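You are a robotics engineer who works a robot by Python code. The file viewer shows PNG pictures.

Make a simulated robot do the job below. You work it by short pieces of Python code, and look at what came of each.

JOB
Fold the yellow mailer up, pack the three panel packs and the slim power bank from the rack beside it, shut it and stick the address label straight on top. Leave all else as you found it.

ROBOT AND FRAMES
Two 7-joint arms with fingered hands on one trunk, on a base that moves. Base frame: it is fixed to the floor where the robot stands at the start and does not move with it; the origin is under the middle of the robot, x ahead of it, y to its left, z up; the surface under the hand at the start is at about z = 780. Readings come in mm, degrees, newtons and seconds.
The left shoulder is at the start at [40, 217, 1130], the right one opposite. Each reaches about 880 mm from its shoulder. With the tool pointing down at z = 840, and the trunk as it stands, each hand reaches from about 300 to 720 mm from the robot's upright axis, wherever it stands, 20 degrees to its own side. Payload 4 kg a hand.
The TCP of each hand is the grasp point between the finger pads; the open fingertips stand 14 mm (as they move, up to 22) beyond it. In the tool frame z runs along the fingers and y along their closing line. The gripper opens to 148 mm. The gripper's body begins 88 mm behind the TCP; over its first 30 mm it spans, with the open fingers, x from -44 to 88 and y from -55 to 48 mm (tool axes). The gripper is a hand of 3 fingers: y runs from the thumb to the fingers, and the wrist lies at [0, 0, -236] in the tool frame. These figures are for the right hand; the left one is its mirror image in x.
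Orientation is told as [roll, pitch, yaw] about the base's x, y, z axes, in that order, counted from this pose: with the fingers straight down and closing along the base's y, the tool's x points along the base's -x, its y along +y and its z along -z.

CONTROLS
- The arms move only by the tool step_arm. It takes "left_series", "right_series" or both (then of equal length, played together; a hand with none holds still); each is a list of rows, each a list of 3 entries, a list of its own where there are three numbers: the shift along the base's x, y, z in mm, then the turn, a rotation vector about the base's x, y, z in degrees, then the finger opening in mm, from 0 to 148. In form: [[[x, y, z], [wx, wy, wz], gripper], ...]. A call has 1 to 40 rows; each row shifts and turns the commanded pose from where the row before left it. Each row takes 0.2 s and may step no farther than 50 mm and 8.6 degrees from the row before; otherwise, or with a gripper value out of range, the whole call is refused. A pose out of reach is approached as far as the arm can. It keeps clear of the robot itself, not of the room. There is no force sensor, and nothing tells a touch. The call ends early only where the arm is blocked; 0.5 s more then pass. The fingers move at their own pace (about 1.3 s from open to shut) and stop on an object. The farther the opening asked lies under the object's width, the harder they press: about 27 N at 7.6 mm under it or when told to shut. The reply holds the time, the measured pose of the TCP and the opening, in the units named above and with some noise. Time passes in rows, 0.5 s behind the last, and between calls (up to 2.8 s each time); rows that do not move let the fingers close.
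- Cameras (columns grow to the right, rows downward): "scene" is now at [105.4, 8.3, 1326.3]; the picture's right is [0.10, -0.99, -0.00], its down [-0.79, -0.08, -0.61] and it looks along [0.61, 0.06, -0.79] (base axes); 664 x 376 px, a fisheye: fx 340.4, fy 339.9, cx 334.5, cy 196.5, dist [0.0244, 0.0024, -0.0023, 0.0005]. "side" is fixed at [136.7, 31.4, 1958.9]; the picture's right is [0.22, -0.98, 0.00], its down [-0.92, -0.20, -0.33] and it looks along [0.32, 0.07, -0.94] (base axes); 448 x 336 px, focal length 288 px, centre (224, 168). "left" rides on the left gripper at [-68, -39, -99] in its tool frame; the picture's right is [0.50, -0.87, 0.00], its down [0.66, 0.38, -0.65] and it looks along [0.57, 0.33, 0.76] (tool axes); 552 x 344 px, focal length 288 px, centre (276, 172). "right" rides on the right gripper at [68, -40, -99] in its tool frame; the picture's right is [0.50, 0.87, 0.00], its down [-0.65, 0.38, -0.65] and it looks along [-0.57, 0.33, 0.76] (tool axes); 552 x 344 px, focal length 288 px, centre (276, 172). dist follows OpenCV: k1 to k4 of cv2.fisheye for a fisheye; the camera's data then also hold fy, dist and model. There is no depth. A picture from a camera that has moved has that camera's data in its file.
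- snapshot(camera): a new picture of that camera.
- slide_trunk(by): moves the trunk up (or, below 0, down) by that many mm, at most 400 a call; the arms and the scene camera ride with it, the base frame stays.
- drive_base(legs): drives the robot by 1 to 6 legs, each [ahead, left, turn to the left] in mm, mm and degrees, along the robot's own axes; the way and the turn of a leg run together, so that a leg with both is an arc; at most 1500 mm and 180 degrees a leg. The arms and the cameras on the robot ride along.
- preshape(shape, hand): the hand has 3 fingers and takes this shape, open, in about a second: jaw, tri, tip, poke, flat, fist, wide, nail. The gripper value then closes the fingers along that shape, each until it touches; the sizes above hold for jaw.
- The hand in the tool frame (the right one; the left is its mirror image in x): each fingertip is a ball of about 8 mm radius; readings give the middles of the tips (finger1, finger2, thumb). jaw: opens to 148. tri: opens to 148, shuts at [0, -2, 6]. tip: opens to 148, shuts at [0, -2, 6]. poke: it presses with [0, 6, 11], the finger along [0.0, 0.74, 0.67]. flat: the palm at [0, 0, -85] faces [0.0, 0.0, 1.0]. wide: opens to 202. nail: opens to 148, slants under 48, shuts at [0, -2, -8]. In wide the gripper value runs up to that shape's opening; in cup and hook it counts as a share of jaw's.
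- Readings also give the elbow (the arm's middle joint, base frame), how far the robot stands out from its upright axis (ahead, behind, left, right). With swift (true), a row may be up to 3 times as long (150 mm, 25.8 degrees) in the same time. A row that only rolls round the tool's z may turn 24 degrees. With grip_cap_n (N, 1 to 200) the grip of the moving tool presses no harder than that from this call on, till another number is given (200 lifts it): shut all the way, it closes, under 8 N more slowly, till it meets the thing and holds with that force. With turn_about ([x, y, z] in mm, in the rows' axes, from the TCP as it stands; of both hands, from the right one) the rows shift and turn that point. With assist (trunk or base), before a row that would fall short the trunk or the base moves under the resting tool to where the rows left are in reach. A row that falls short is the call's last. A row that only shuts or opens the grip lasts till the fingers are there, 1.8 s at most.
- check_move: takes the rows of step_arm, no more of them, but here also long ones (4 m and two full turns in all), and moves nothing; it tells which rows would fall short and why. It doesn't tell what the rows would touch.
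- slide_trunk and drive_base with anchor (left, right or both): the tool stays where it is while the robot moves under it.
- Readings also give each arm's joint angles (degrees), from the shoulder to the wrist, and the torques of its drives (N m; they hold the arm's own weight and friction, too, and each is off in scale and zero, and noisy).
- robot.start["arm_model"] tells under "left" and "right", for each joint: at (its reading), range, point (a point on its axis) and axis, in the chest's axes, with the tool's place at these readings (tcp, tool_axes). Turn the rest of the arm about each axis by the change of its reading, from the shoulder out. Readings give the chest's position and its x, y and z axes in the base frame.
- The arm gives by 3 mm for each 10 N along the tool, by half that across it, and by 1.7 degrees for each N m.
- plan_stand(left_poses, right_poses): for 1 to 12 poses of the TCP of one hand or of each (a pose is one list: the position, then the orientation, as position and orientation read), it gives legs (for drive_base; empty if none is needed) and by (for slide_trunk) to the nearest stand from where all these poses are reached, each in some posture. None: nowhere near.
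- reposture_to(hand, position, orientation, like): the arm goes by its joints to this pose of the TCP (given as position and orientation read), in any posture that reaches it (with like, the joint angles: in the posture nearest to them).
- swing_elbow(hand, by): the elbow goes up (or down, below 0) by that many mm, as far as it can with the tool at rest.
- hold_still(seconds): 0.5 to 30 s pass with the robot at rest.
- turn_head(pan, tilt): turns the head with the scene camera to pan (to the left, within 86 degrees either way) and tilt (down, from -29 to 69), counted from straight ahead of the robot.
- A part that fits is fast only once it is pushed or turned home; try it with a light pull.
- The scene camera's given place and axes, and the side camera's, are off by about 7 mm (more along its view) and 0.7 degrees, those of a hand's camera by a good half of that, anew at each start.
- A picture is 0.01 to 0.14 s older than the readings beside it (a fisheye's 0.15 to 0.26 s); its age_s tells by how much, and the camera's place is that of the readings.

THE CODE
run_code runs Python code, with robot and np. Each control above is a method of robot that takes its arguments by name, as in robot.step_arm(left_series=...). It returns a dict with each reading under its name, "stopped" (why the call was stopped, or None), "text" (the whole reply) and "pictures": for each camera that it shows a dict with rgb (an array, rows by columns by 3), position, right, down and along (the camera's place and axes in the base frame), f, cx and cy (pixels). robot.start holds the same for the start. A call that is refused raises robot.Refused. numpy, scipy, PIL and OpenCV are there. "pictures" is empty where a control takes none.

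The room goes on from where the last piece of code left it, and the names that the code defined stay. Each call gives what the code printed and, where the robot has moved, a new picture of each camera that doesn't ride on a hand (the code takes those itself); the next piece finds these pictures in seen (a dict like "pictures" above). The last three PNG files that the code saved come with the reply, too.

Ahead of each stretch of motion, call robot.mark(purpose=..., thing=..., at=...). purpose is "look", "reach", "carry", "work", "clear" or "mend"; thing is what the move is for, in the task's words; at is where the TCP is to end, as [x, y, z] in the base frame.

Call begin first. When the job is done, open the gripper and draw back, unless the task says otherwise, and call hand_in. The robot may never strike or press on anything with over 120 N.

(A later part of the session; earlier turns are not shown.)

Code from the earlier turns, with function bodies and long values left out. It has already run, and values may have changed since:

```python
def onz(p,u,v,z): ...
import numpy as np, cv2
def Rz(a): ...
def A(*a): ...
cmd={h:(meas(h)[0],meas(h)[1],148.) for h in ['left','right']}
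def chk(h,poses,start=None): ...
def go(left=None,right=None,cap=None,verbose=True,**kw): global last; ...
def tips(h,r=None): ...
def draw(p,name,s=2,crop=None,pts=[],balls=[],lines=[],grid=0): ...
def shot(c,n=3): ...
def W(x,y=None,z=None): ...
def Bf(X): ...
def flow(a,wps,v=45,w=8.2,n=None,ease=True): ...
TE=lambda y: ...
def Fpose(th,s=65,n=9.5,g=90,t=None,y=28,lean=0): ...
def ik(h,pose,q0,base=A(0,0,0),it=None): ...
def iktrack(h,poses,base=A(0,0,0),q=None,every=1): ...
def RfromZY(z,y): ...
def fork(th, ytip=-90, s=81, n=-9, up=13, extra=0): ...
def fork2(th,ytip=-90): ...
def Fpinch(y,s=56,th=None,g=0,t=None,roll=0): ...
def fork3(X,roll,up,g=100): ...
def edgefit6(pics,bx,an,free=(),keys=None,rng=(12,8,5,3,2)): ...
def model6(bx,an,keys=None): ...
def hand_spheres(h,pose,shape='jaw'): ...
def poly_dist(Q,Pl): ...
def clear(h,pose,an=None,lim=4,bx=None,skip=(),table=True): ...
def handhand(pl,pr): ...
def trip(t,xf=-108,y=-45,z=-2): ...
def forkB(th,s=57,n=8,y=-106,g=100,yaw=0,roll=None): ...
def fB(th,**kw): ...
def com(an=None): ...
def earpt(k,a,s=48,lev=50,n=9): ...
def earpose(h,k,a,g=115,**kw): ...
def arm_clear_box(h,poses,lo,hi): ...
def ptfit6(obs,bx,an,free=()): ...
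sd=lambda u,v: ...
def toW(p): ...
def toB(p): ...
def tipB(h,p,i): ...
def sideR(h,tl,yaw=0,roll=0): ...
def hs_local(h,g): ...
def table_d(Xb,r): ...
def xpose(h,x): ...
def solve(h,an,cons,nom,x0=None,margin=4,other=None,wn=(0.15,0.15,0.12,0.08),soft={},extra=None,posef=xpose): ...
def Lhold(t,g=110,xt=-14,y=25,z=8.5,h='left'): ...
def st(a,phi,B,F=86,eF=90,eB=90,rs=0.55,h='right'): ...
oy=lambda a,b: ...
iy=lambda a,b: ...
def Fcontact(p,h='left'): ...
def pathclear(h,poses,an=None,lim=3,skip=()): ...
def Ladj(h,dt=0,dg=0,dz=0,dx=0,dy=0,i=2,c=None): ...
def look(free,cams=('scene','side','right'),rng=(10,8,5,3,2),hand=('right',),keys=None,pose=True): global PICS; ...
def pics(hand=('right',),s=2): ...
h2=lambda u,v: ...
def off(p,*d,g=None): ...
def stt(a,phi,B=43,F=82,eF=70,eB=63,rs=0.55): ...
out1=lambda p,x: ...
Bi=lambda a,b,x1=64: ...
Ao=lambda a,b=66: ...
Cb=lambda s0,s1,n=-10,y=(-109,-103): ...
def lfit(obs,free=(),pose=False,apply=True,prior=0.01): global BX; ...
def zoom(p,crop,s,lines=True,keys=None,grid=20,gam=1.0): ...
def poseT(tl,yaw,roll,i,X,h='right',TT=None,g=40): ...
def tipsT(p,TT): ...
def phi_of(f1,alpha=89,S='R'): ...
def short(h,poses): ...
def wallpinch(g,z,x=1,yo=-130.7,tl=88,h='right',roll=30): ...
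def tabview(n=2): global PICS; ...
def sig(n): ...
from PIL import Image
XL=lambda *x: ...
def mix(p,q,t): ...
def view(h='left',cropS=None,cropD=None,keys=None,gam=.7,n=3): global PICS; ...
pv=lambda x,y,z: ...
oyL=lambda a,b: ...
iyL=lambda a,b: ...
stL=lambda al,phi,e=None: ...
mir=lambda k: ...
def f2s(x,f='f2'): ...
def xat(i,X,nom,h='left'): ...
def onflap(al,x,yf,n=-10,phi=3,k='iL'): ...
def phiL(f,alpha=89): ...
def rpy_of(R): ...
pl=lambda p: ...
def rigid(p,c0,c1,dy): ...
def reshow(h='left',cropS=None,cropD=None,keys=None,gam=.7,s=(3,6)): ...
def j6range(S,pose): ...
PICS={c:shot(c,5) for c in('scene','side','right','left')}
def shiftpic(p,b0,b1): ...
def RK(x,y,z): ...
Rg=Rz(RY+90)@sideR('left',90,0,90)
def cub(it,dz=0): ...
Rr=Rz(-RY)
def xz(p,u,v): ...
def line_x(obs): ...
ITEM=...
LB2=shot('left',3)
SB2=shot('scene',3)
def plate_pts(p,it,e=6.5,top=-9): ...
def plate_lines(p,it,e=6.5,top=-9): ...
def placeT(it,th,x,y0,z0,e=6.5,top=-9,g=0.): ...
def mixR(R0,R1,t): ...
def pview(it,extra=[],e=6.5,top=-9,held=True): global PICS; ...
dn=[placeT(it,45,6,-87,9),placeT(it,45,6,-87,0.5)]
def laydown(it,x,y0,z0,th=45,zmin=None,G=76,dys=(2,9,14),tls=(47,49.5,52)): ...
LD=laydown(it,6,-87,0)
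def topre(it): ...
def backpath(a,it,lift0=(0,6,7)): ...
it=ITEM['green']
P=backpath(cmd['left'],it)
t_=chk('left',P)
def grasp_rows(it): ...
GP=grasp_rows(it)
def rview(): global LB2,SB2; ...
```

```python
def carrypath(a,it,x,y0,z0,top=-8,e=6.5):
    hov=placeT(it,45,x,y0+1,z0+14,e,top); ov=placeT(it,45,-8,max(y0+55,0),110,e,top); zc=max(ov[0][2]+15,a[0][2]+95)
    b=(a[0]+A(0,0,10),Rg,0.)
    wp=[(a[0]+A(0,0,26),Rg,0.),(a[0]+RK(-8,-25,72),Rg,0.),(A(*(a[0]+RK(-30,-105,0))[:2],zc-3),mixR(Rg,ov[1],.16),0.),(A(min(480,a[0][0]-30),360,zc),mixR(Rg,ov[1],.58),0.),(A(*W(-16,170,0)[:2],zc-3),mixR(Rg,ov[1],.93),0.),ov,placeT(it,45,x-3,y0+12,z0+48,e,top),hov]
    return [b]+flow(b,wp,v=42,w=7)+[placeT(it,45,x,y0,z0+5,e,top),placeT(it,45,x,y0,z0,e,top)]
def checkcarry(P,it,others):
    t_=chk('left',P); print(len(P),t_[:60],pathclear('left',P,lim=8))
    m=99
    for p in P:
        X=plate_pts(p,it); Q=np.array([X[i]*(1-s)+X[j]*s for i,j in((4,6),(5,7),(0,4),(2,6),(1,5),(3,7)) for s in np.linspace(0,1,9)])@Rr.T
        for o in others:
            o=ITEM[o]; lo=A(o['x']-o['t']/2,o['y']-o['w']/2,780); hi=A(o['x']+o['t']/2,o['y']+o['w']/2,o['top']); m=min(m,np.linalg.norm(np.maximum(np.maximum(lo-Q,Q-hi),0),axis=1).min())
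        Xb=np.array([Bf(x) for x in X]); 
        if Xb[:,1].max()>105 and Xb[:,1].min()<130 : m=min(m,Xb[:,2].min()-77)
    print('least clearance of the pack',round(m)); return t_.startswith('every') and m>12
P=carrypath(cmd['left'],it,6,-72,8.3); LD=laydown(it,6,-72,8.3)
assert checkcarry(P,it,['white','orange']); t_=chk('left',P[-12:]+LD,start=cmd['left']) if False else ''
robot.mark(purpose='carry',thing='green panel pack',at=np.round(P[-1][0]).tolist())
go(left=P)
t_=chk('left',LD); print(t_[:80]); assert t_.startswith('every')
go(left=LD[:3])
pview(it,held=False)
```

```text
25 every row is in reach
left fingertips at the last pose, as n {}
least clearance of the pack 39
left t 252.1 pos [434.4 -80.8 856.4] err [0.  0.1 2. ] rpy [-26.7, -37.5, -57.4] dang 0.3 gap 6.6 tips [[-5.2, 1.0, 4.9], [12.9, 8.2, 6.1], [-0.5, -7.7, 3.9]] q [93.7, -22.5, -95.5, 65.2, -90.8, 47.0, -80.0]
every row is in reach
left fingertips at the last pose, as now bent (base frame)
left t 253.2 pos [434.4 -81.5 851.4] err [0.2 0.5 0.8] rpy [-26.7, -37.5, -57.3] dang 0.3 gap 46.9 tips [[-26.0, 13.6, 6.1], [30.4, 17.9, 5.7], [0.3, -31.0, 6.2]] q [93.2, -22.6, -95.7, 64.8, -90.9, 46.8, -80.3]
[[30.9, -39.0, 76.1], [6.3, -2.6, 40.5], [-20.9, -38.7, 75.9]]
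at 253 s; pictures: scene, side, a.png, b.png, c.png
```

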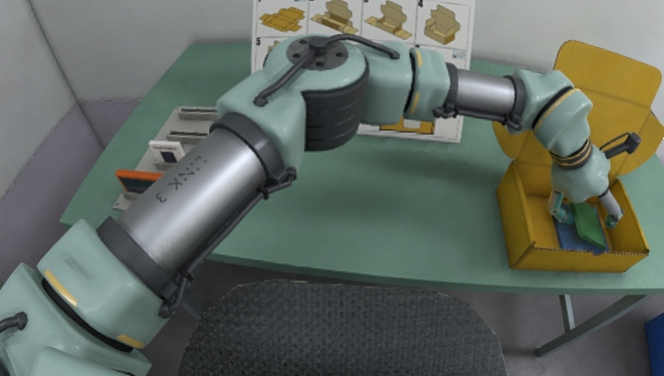

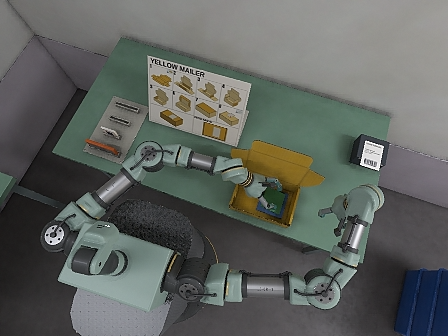

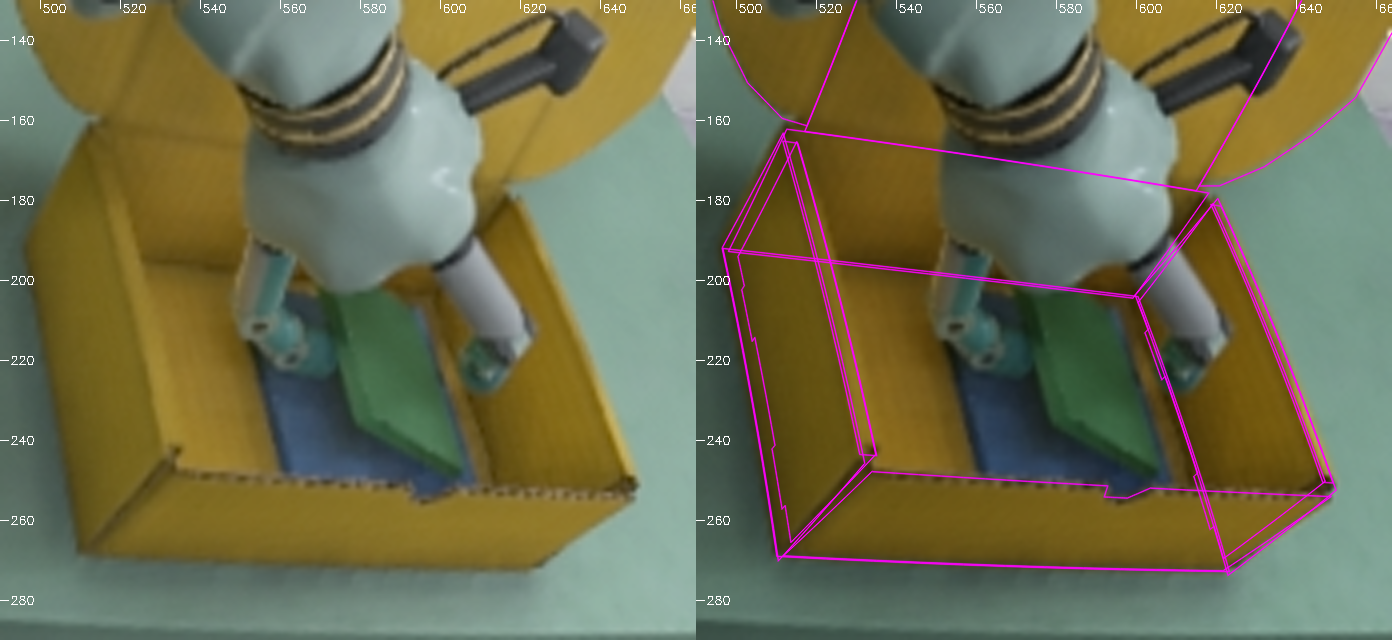

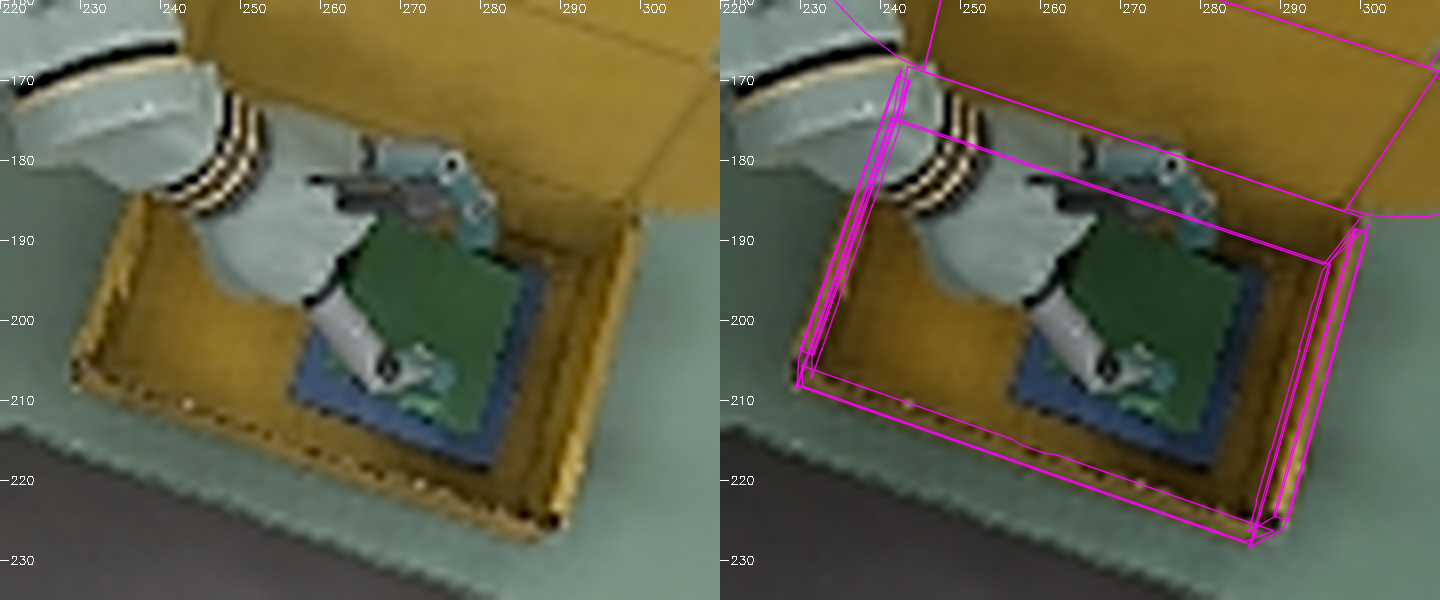

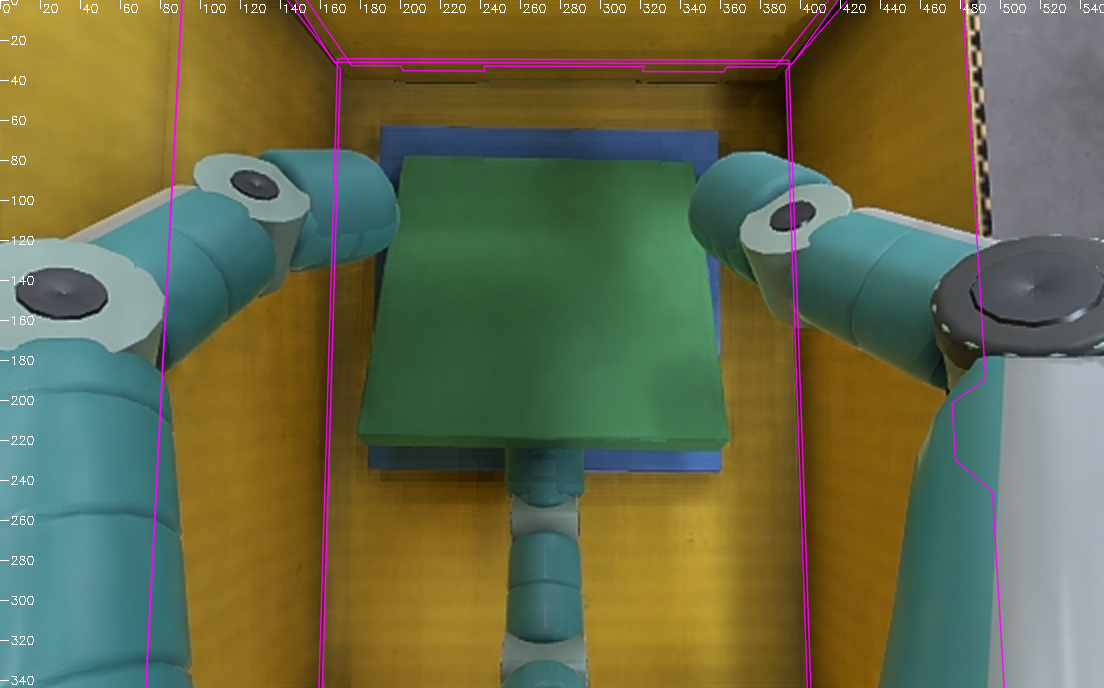

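```python
LD=laydown(it,6,-73,8.3,G=68,tls=(46,49,52))
print([clear('left',p,lim=8,table=False) for p in LD[3:]]); t_=chk('left',LD[3:]); print(t_[:80]); assert t_.startswith('every')
go(left=LD[3:])
pview(it,held=False)
```

```text
[{}, {}, {}, {}, {}]
every row is in reach
left fingertips at the last pose, as now bent (base frame)
left t 254.9 pos [436.3 -57.7 833.2] err [-0.7  0.1  1.3] rpy [-21.4, -31.9, -60.3] dang 0.3 gap 67.8 tips [[-36.4, 21.2, 5.9], [37.2, 21.8, 5.5], [0.0, -43.0, 5.9]] q [95.4, -22.3, -98.6, 66.0, -90.3, 52.0, -80.7]
[[41.9, -19.8, 59.2], [5.4, 31.0, 20.4], [-31.9, -20.3, 59.9]]
at 255 s; pictures: scene, side, a.png, b.png, c.png
```

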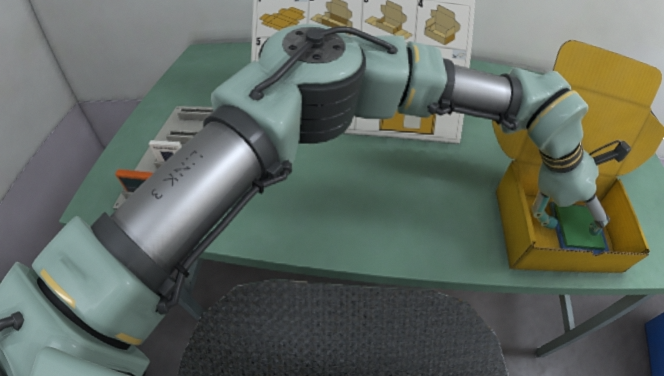

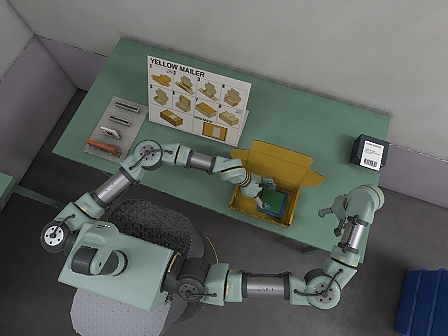

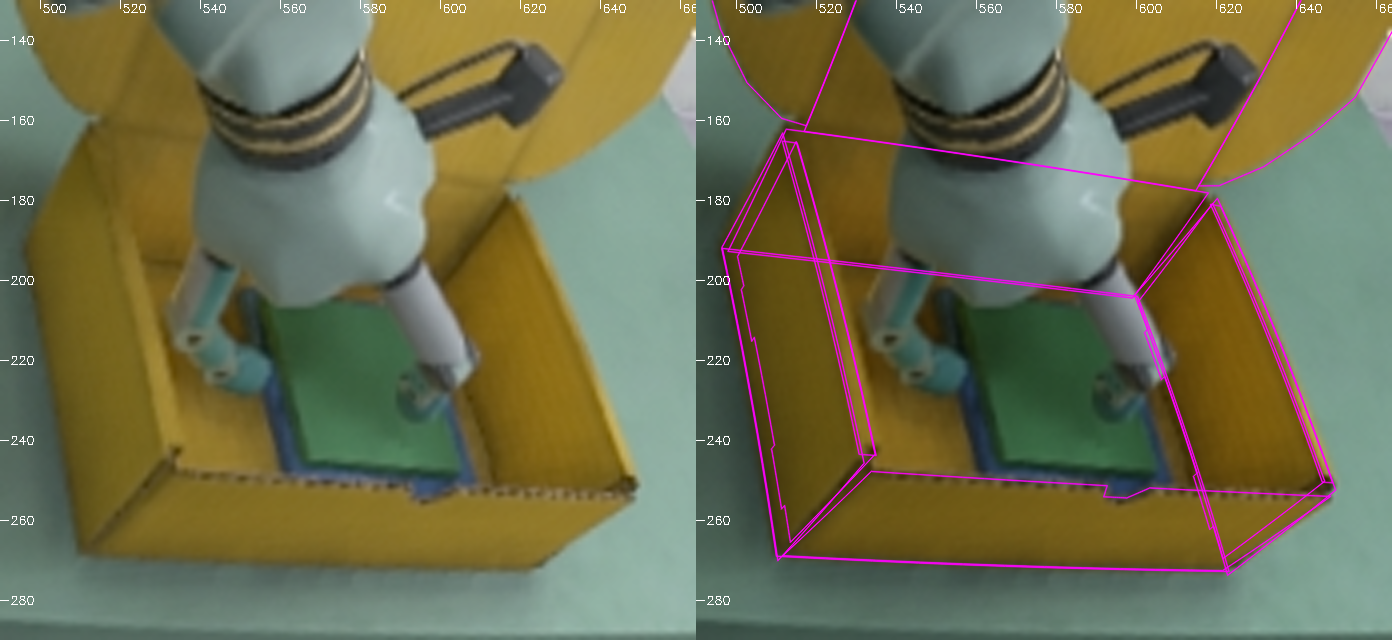

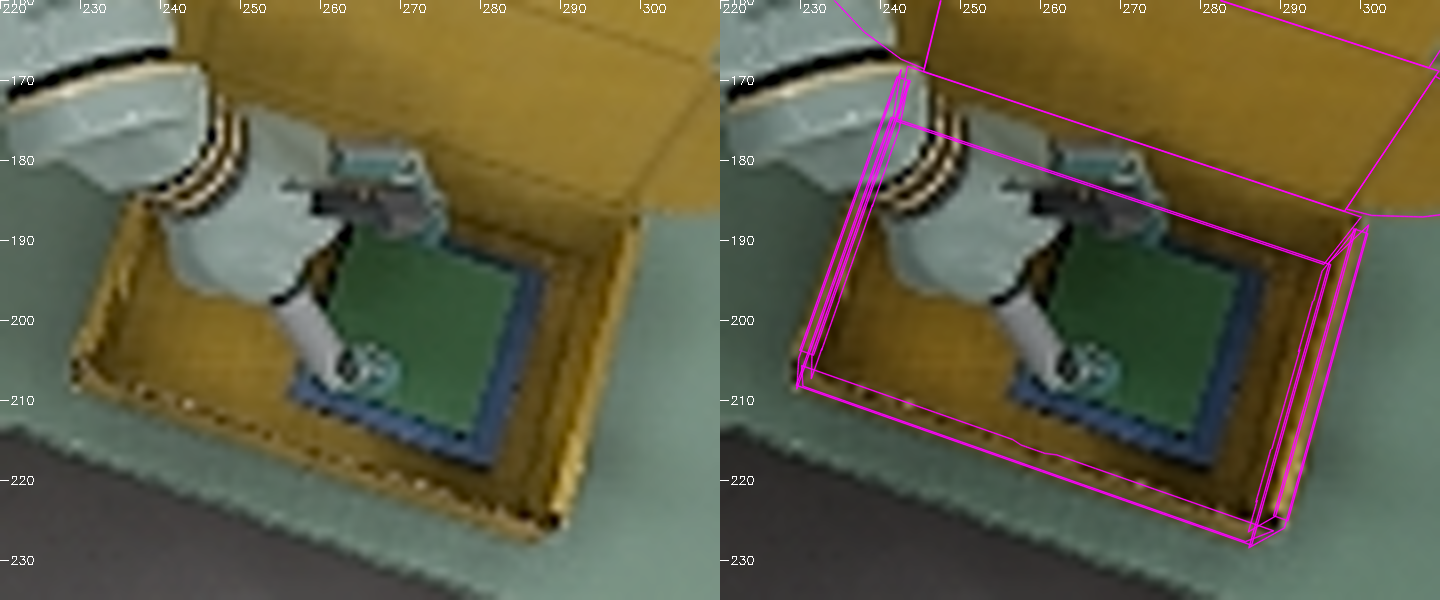

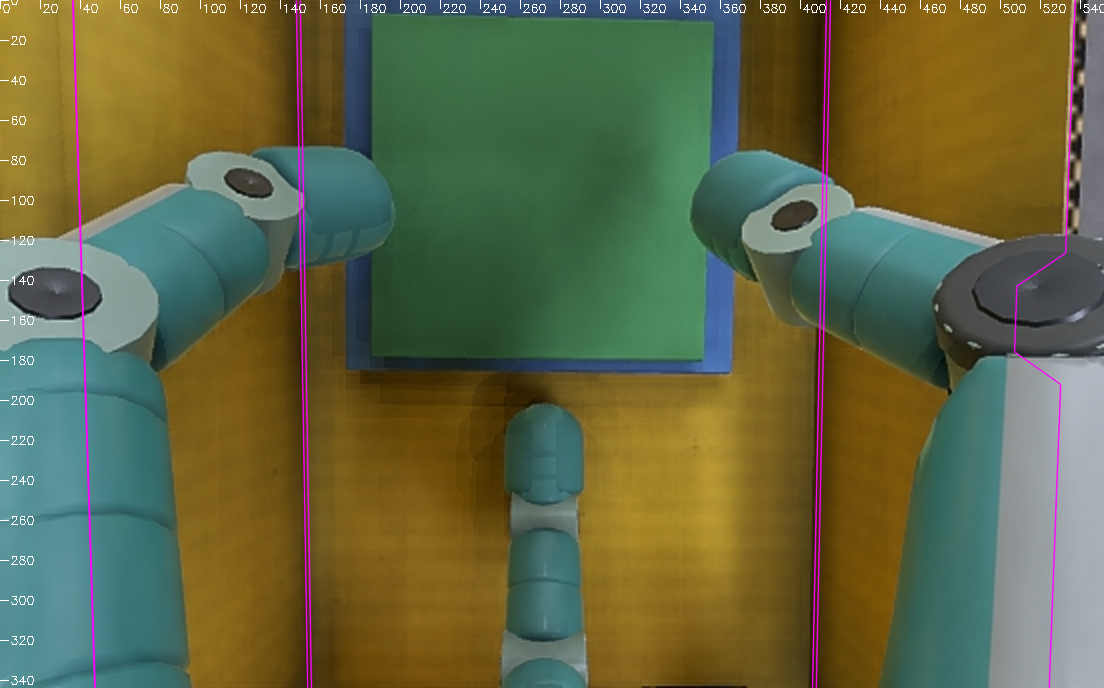

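```python
def topre(it): return (RK(it['x']+(8 if it['t']>10 else 6),it['y'],it['top']+37)-A(0,1.8,1),Rg,56.)
def backpath(a,it,lift0=(0,2,10)):
    pre=topre(it); Rb=a[1]; b=off(a,*lift0); m=W(-14,230,175)
    w=[off(b,-2,8,45,g=62),(W(-15,75,150),mixR(Rb,Rg,.08),56.),(m,mixR(Rb,Rg,.3),56.),((m+pre[0])/2+A(0,0,25),mixR(Rb,Rg,.68),56.),(pre[0]+RK(-2,-28,12),mixR(Rb,Rg,.96),56.),pre]
    return [b]+flow(b,w,v=45,w=8)
it=ITEM['orange']; P=backpath(cmd['left'],it); GP=grasp_rows(it); GP=[(p[0],p[1],g) for p,g in zip(GP,(54.,50.,46.,0.))]
t_=chk('left',P+GP); c=pathclear('left',P,lim=8); print(len(P),t_[:60],c,[int(p[0][2]) for p in P]); assert t_.startswith('every') and not c
robot.mark(purpose='reach',thing='slim power bank',at=np.round(GP[-1][0]).tolist())
go(left=P+GP,cap=20)
rview()
```

```text
19 every row is in reach
left fingertips at the last pose, as n {} [841, 884, 914, 932, 943, 951, 956, 956, 956, 954, 952, 950, 947, 943, 935, 926, 915, 902, 886]
left t 262.0 pos [507.7 657.9 840.8] err [-0.5  2.   1.3] rpy [0.0, 0.5, 23.6] dang 0.5 gap 13.1 tips [[-5.8, 0.2, 4.1], [16.7, 8.4, 5.8], [0.1, -10.2, 2.4]] q [124.8, 61.5, -126.9, 114.6, -105.7, 94.0, -43.8]
[array([434.8, 714.2, 836.6]), array([411.3, 710. , 835.1]), array([435. , 702.3, 838.4])]
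at 262 s; pictures: scene, side, a.png, b.png
```

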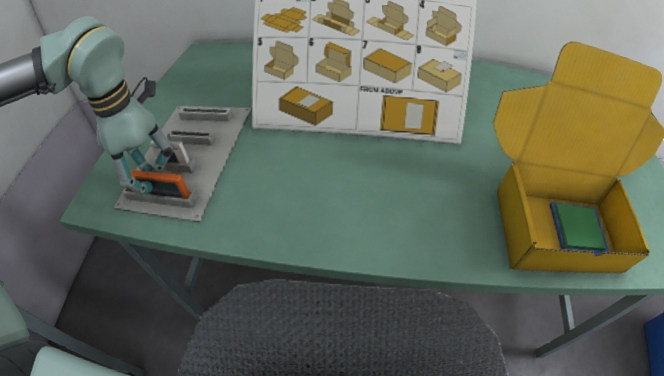

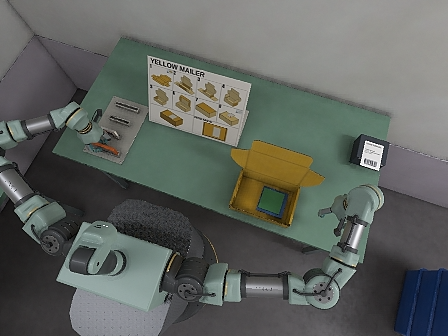

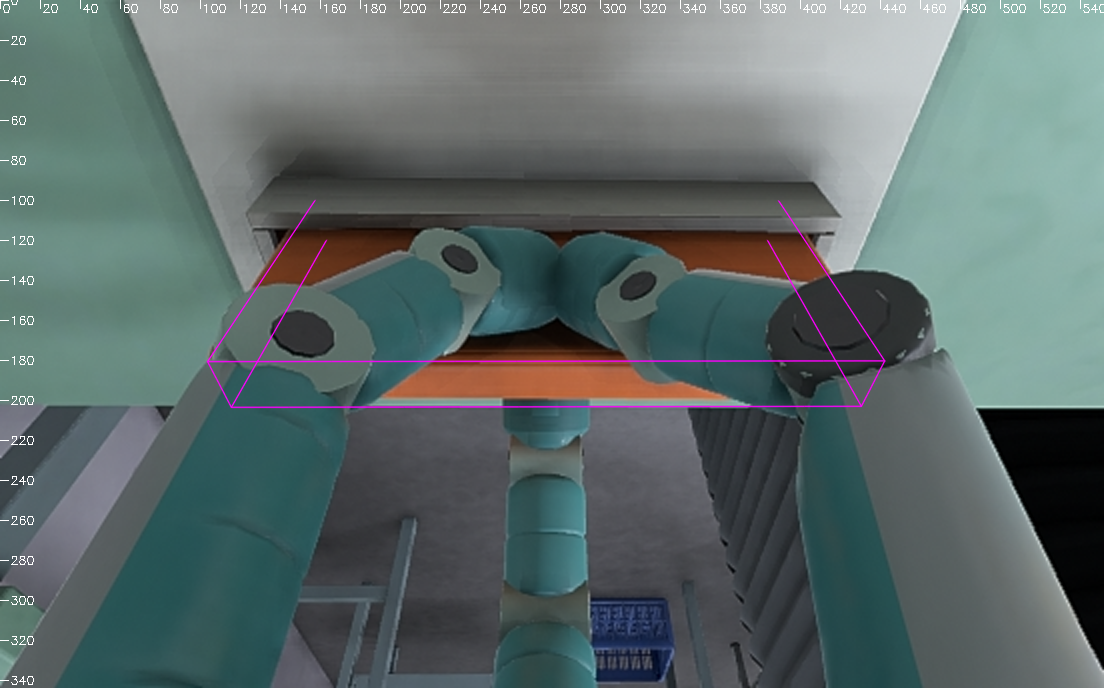

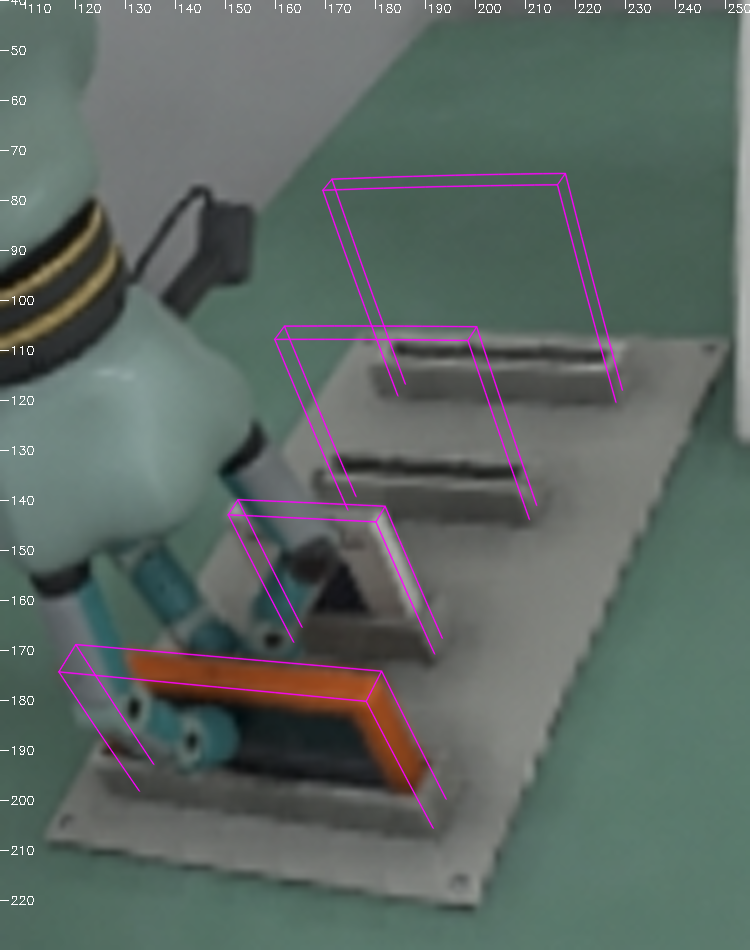

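```python
P=carrypath(cmd['left'],it,4,-49,16.8,top=-9.7,e=7)
assert checkcarry(P,it,['white'])
print([np.round([min(Bf(x)[0] for x in plate_pts(p,it)),max(Bf(x)[0] for x in plate_pts(p,it)),min(Bf(x)[2] for x in plate_pts(p,it))]).tolist() for p in P[-9:]])
robot.mark(purpose='carry',thing='slim power bank',at=np.round(P[-1][0]).tolist())
go(left=P[:-2])
pview(it,e=7,top=-9.7)
```

```text
25 every row is in reach
left fingertips at the last pose, as n {}
least clearance of the pack 39
[[-83.0, 51.0, 117.0], [-81.0, 52.0, 118.0], [-79.0, 54.0, 116.0], [-76.0, 56.0, 113.0], [-71.0, 60.0, 101.0], [-65.0, 66.0, 69.0], [-62.0, 69.0, 31.0], [-62.0, 69.0, 22.0], [-62.0, 69.0, 17.0]]
left t 267.9 pos [433.3 -73.9 861.2] err [0.4 2.6 0.2] rpy [-26.7, -37.5, -57.6] dang 0.4 gap 13.1 tips [[-6.3, -1.2, 4.1], [15.6, 9.1, 6.0], [0.1, -10.2, 2.4]] q [93.4, -21.3, -94.3, 67.1, -92.5, 47.9, -79.4]
[[6.2, -23.3, 80.6], [4.2, -7.6, 62.2], [-4.8, -21.3, 81.1]]
[[69.2, -54.7, 39.7], [69.3, -45.7, 30.6], [-61.8, -54.0, 40.2], [-61.7, -44.9, 31.2]]
at 268 s; pictures: scene, side, a.png, b.png, c.png
```

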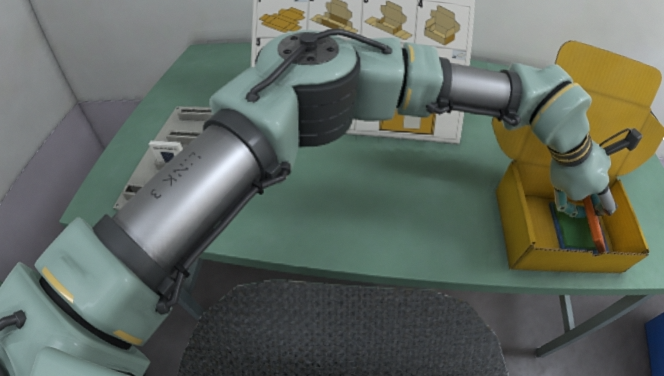

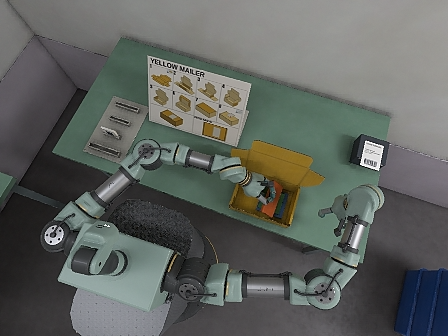

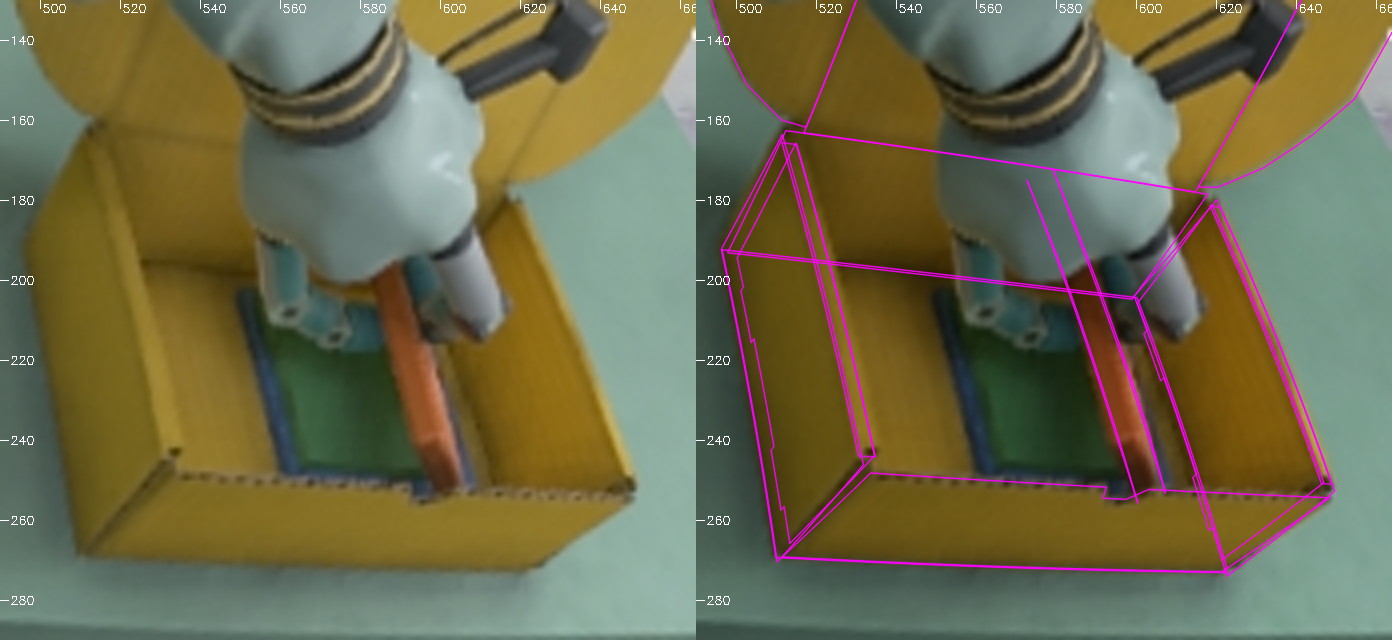

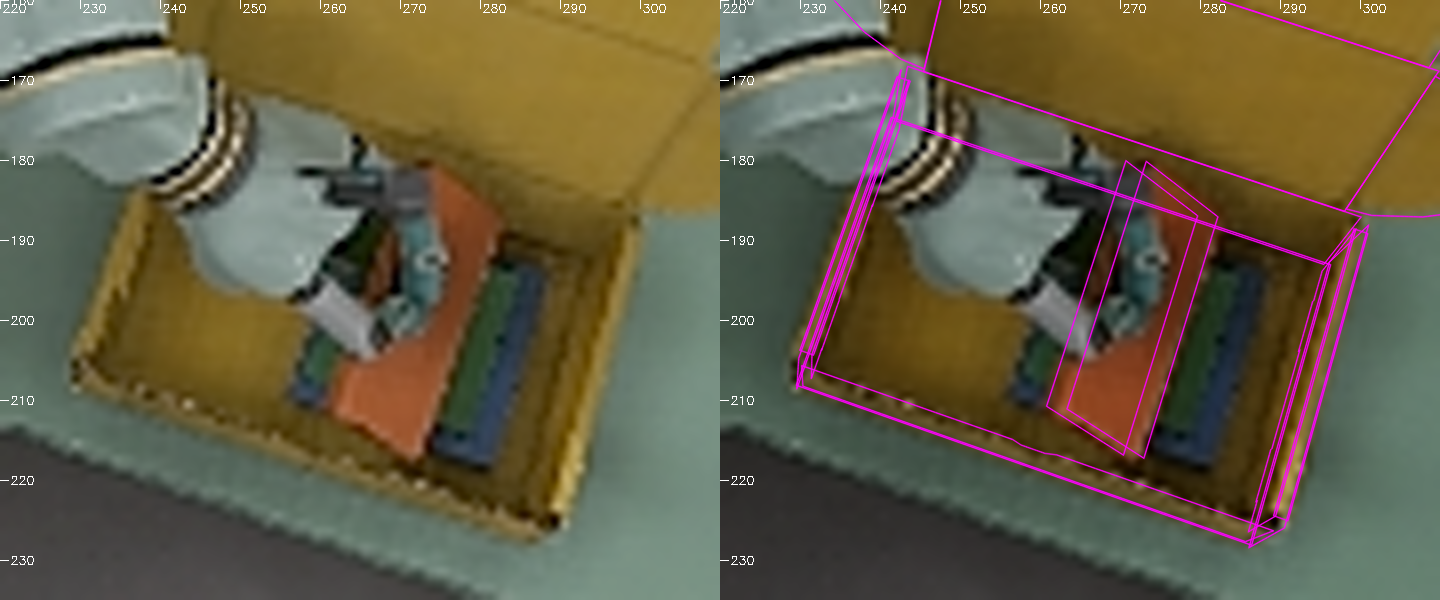

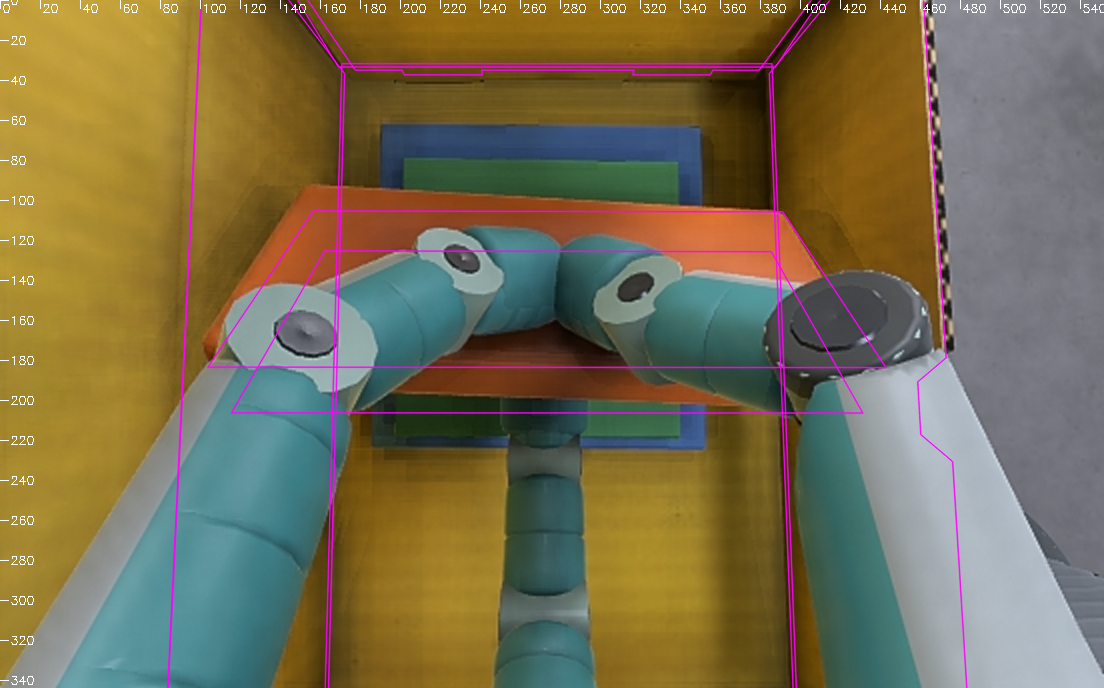

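```python
def laydown2(it,x,y0,z0,touch,G=54,ydrop=None):
    L=it['L']+1; l0=it['L']-14.5; zmin=z0+10.5
    ball=lambda t,l:(x,y0+l*np.cos(np.radians(t))+9*np.sin(np.radians(t)),max(z0+l*np.sin(np.radians(t))-9*np.cos(np.radians(t)),zmin))
    out=[(touch[0],touch[1],float(G)),XL(*xat(1,ball(22,l0+6),(45,0,90,G))),XL(*xat(1,ball(16,l0+10),(45,0,90,G)))]
    for dy,dz,tl in ((0,0,46),(6,-2,48),(12,-4,50)): out.append(XL(*xat(1,(x,y0+L+dy,zmin+dz),(tl,0,90,G))))
    return out
def rollp(p,d): return (p[0],p[1]@Rz(d),p[2])
tst=rollp(P[-1],3); dz=Bf(plate_pts(tst,it,7,-9.7)[5])-Bf(plate_pts(P[-1],it,7,-9.7)[5]); sg=1 if (dz[2]<0)==(Bf(plate_pts(P[-1],it,7,-9.7)[5])[0]>0) else -1
dn=[off(rollp(P[-2],3*sg),0,-1,-1),off(rollp(P[-1],3*sg),0,-1.5,-1.2)]
LD=laydown2(it,4,-50,16.8,dn[-1])
for p in LD: print(np.round(tipB('left',toB(p),1),1),clear('left',p,lim=10,table=False))
t_=chk('left',dn+LD); print(sg,t_[:80]); assert t_.startswith('every')
go(left=dn+LD)
pview(it,held=False)
```

```text
[ 2.1 -0.5 34.4] {}
[ 4.   5.3 29.4] {}
[ 4.  10.2 27.3] {}
[ 4.  15.5 27.3] {}
[ 4.  21.5 25.3] {}
[ 4.  27.5 23.3] {}
-1 every row is in reach
left fingertips at the last pose, as now bent (base frame)
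left t 271.1 pos [436.5 -52.7 834.6] err [1.  0.9 1.7] rpy [-22.8, -33.5, -59.4] dang 0.4 gap 54.9 tips [[-30.7, 17.2, 6.1], [31.4, 17.8, 6.6], [-0.4, -34.3, 6.2]] q [94.0, -20.2, -97.6, 69.2, -93.1, 50.2, -78.2]
[[35.2, -12.3, 59.3], [4.4, 28.8, 24.4], [-24.6, -12.2, 59.1]]
at 271 s; pictures: scene, side, a.png, b.png, c.png
```

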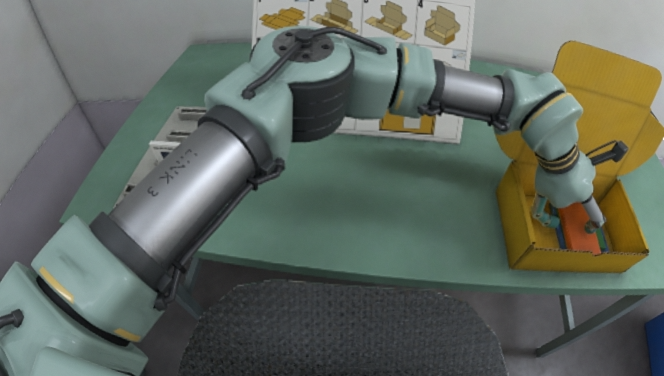

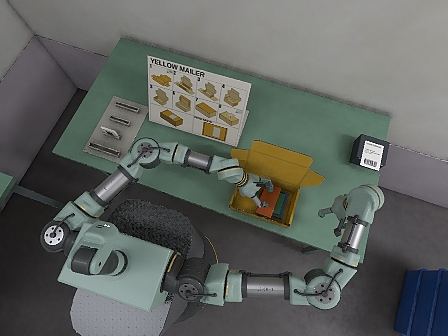

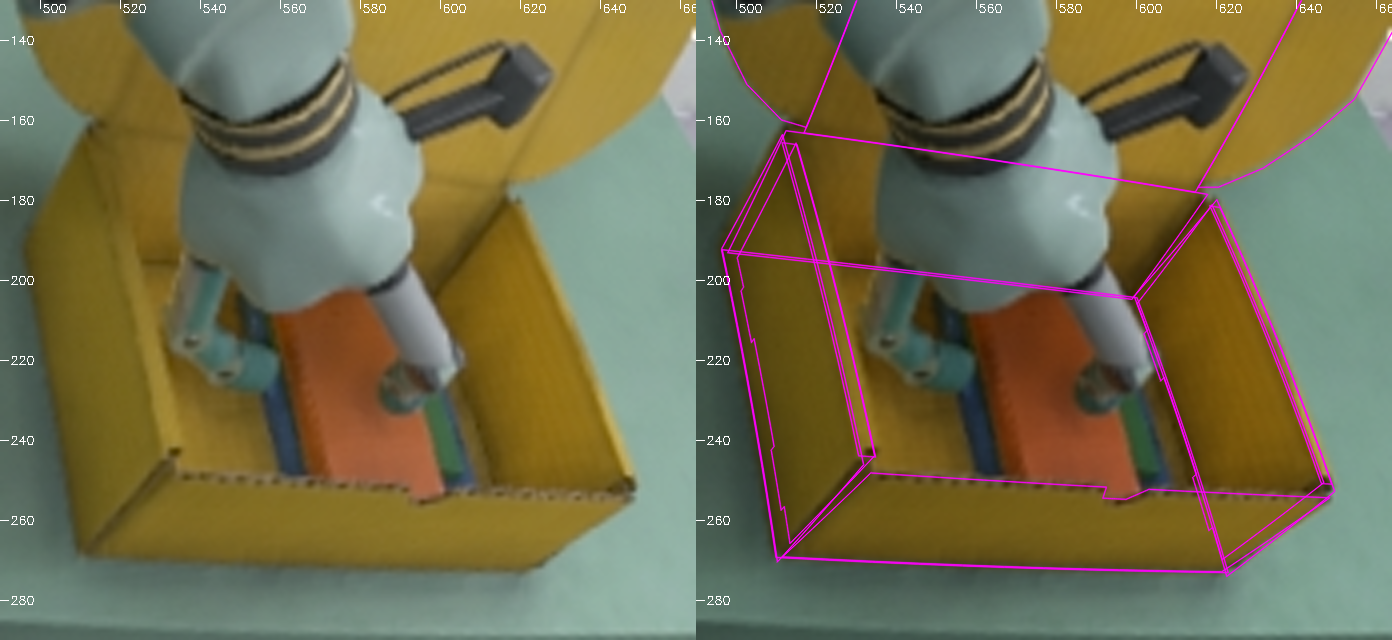

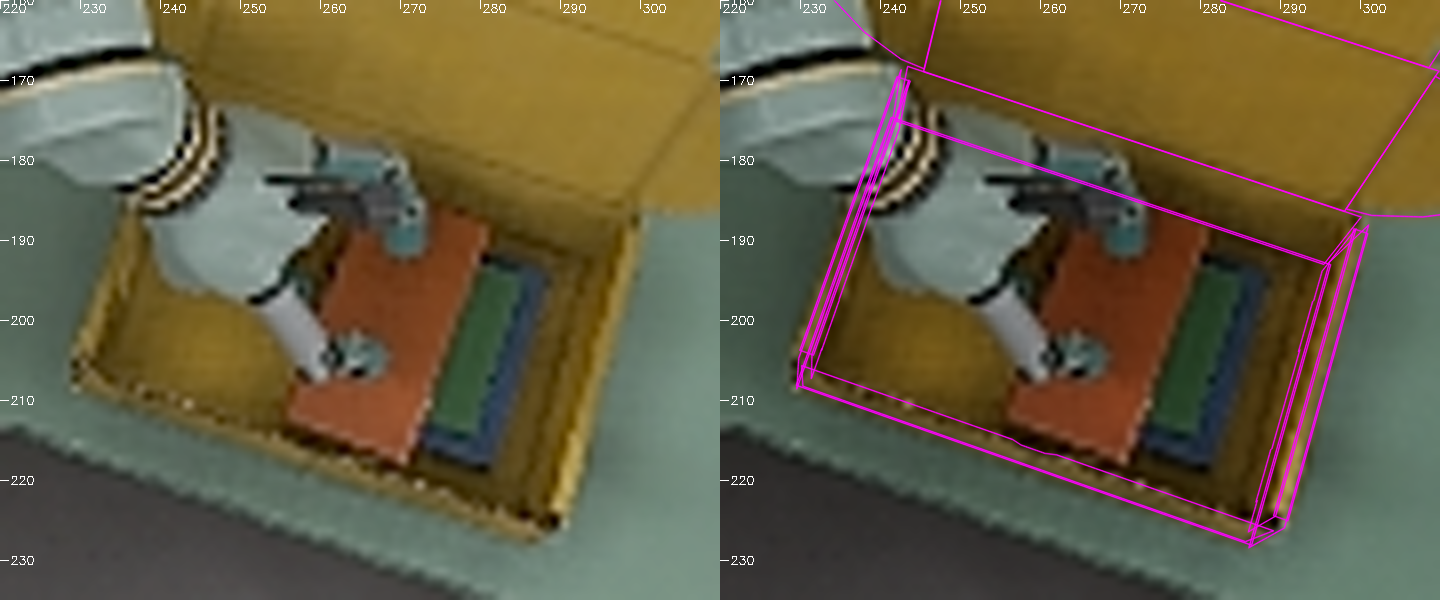

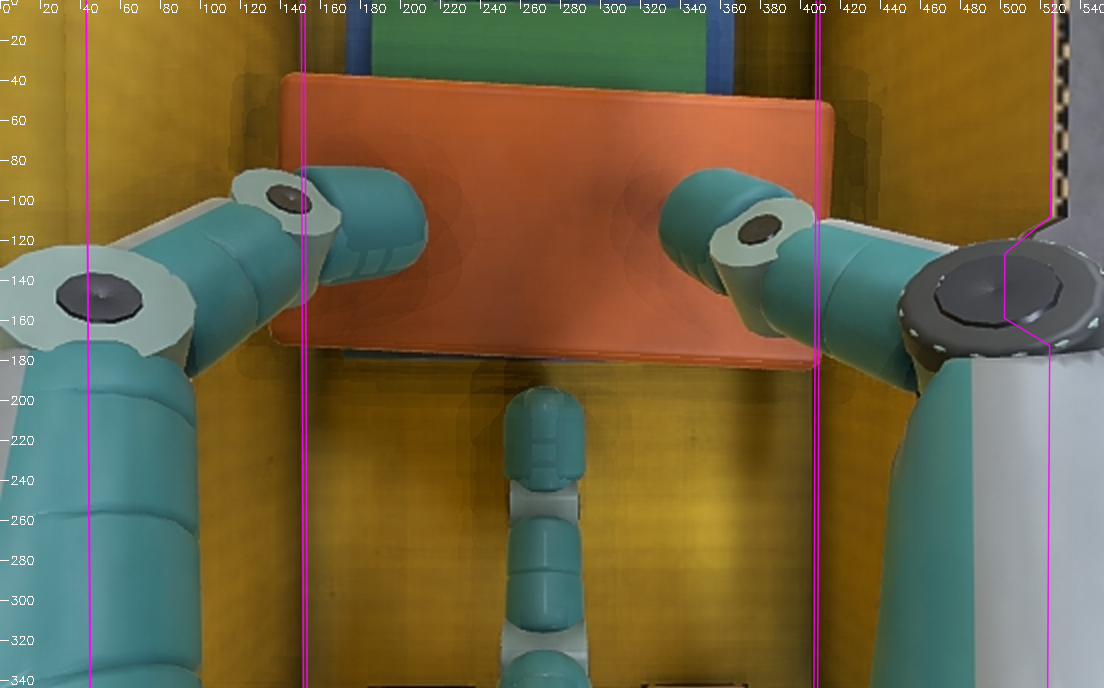

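```python
print([np.round(Bf(onz(PICS['left'],u,v,811.5)),1).tolist() for u,v in ((141,36),(417,50),(411,185),(135,172))])
it=ITEM['white']; P=backpath(cmd['left'],it); GP=grasp_rows(it)
t_=chk('left',P+GP); c=pathclear('left',P,lim=8); print(len(P),t_[:60],c,[int(p[0][2]) for p in P]); assert t_.startswith('every') and not c
robot.mark(purpose='reach',thing='white panel pack',at=np.round(GP[-1][0]).tolist())
go(left=P+GP,cap=15)
rview()
```

```text
[[69.2, -55.6, 29.5], [-66.6, -49.2, 29.5], [-63.8, 17.5, 29.5], [72.4, 11.0, 29.5]]
19 every row is in reach
left fingertips at the last pose, as n {} [842, 885, 916, 933, 944, 952, 956, 956, 956, 954, 952, 950, 947, 943, 936, 927, 916, 903, 887]
left t 277.9 pos [581.4 648.6 842.2] err [-0.2  1.7  1.2] rpy [0.1, 0.2, 23.3] dang 0.3 gap 10.5 tips [[-6.1, 0.6, 4.1], [13.0, 6.9, 6.0], [-0.7, -9.7, 3.5]] q [119.2, 52.3, -124.6, 97.7, -101.4, 92.5, -51.6]
[array([509.2, 713.8, 838.1]), array([489.5, 709.8, 836.3]), array([509.7, 702.2, 838.7])]
at 278 s; pictures: scene, side, a.png, b.png
```

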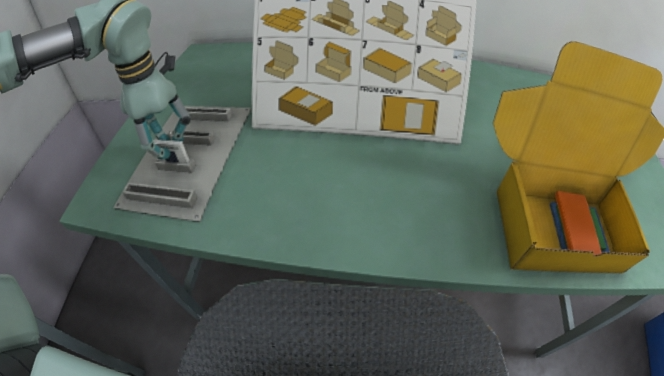

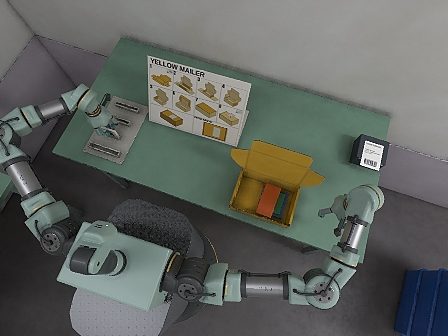

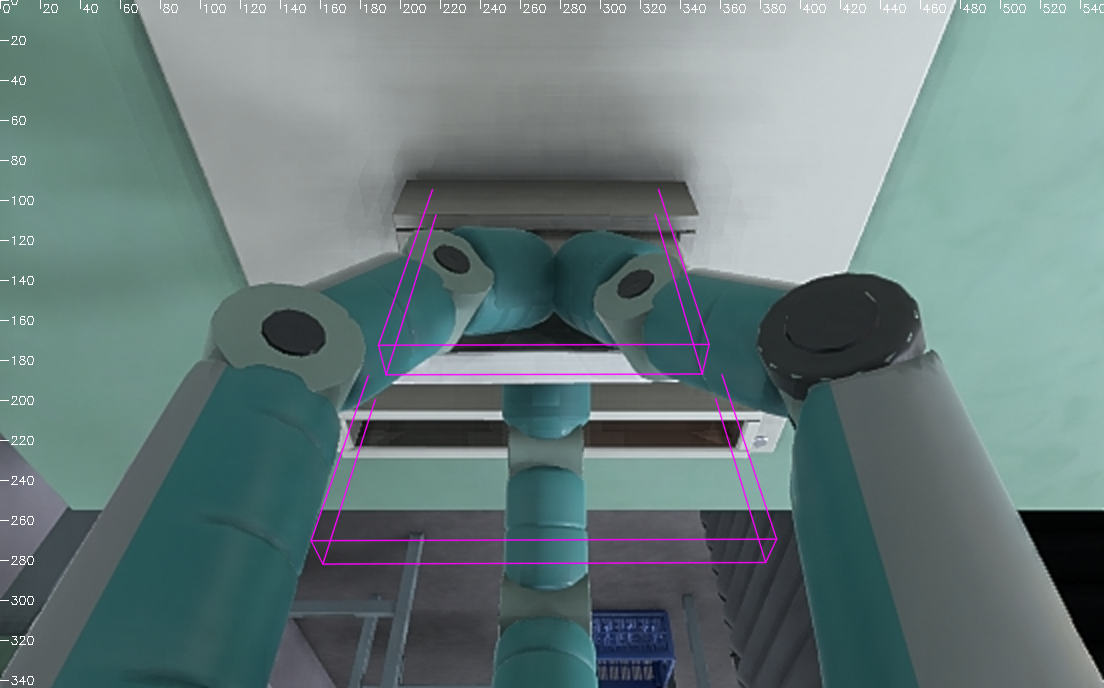

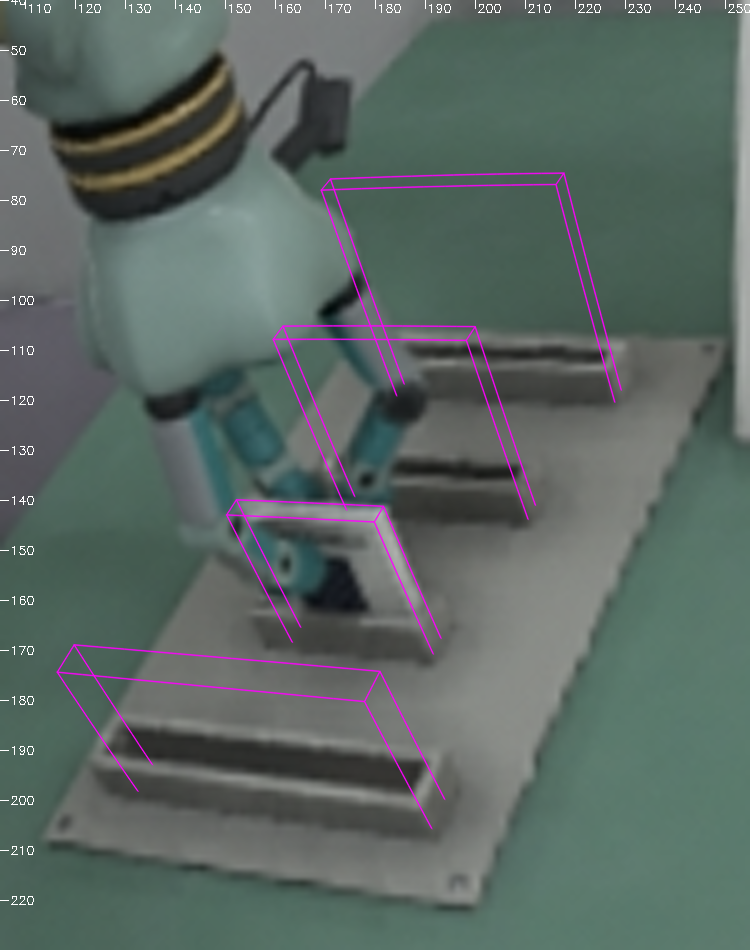

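```python
P=carrypath(cmd['left'],it,4,-42,29.3,top=-9.8,e=6)
assert checkcarry(P,it,[])
LD=laydown2(it,4,-43,29.5,P[-1],G=50)
for p in LD: print(np.round(tipB('left',toB(p),1),1),clear('left',p,lim=10,table=False))
t_=chk('left',P+LD); print(t_[:80]); assert t_.startswith('every')
robot.mark(purpose='carry',thing='white panel pack',at=np.round(P[-1][0]).tolist())
go(left=P+LD)
pview(it,held=False)
```

```text
25 every row is in reach
left fingertips at the last pose, as n {}
least clearance of the pack 40
[ 4.   9.6 47.7] {}
[ 4.  13.2 42.5] {}
[ 4.  18.1 40. ] {}
[ 4.  23.5 40. ] {}
[ 4.  29.5 38. ] {}
[ 4.  35.5 36. ] {'f2p-rL': 9, 'f2p-iL': 9}
every row is in reach
left fingertips at the last pose, as now bent (base frame)
left t 285.6 pos [437.2 -42.5 846.6] err [0.6 1.6 2.3] rpy [-22.6, -33.6, -59.9] dang 0.3 gap 51.2 tips [[-29.4, 15.5, 5.9], [28.8, 16.8, 5.4], [0.0, -33.5, 6.0]] q [95.9, -18.5, -97.0, 72.0, -92.7, 50.5, -77.3]
[[32.5, -2.0, 71.4], [4.6, 37.7, 39.1], [-24.7, -1.1, 70.7]]
at 286 s; pictures: scene, side, a.png, b.png, c.png
```

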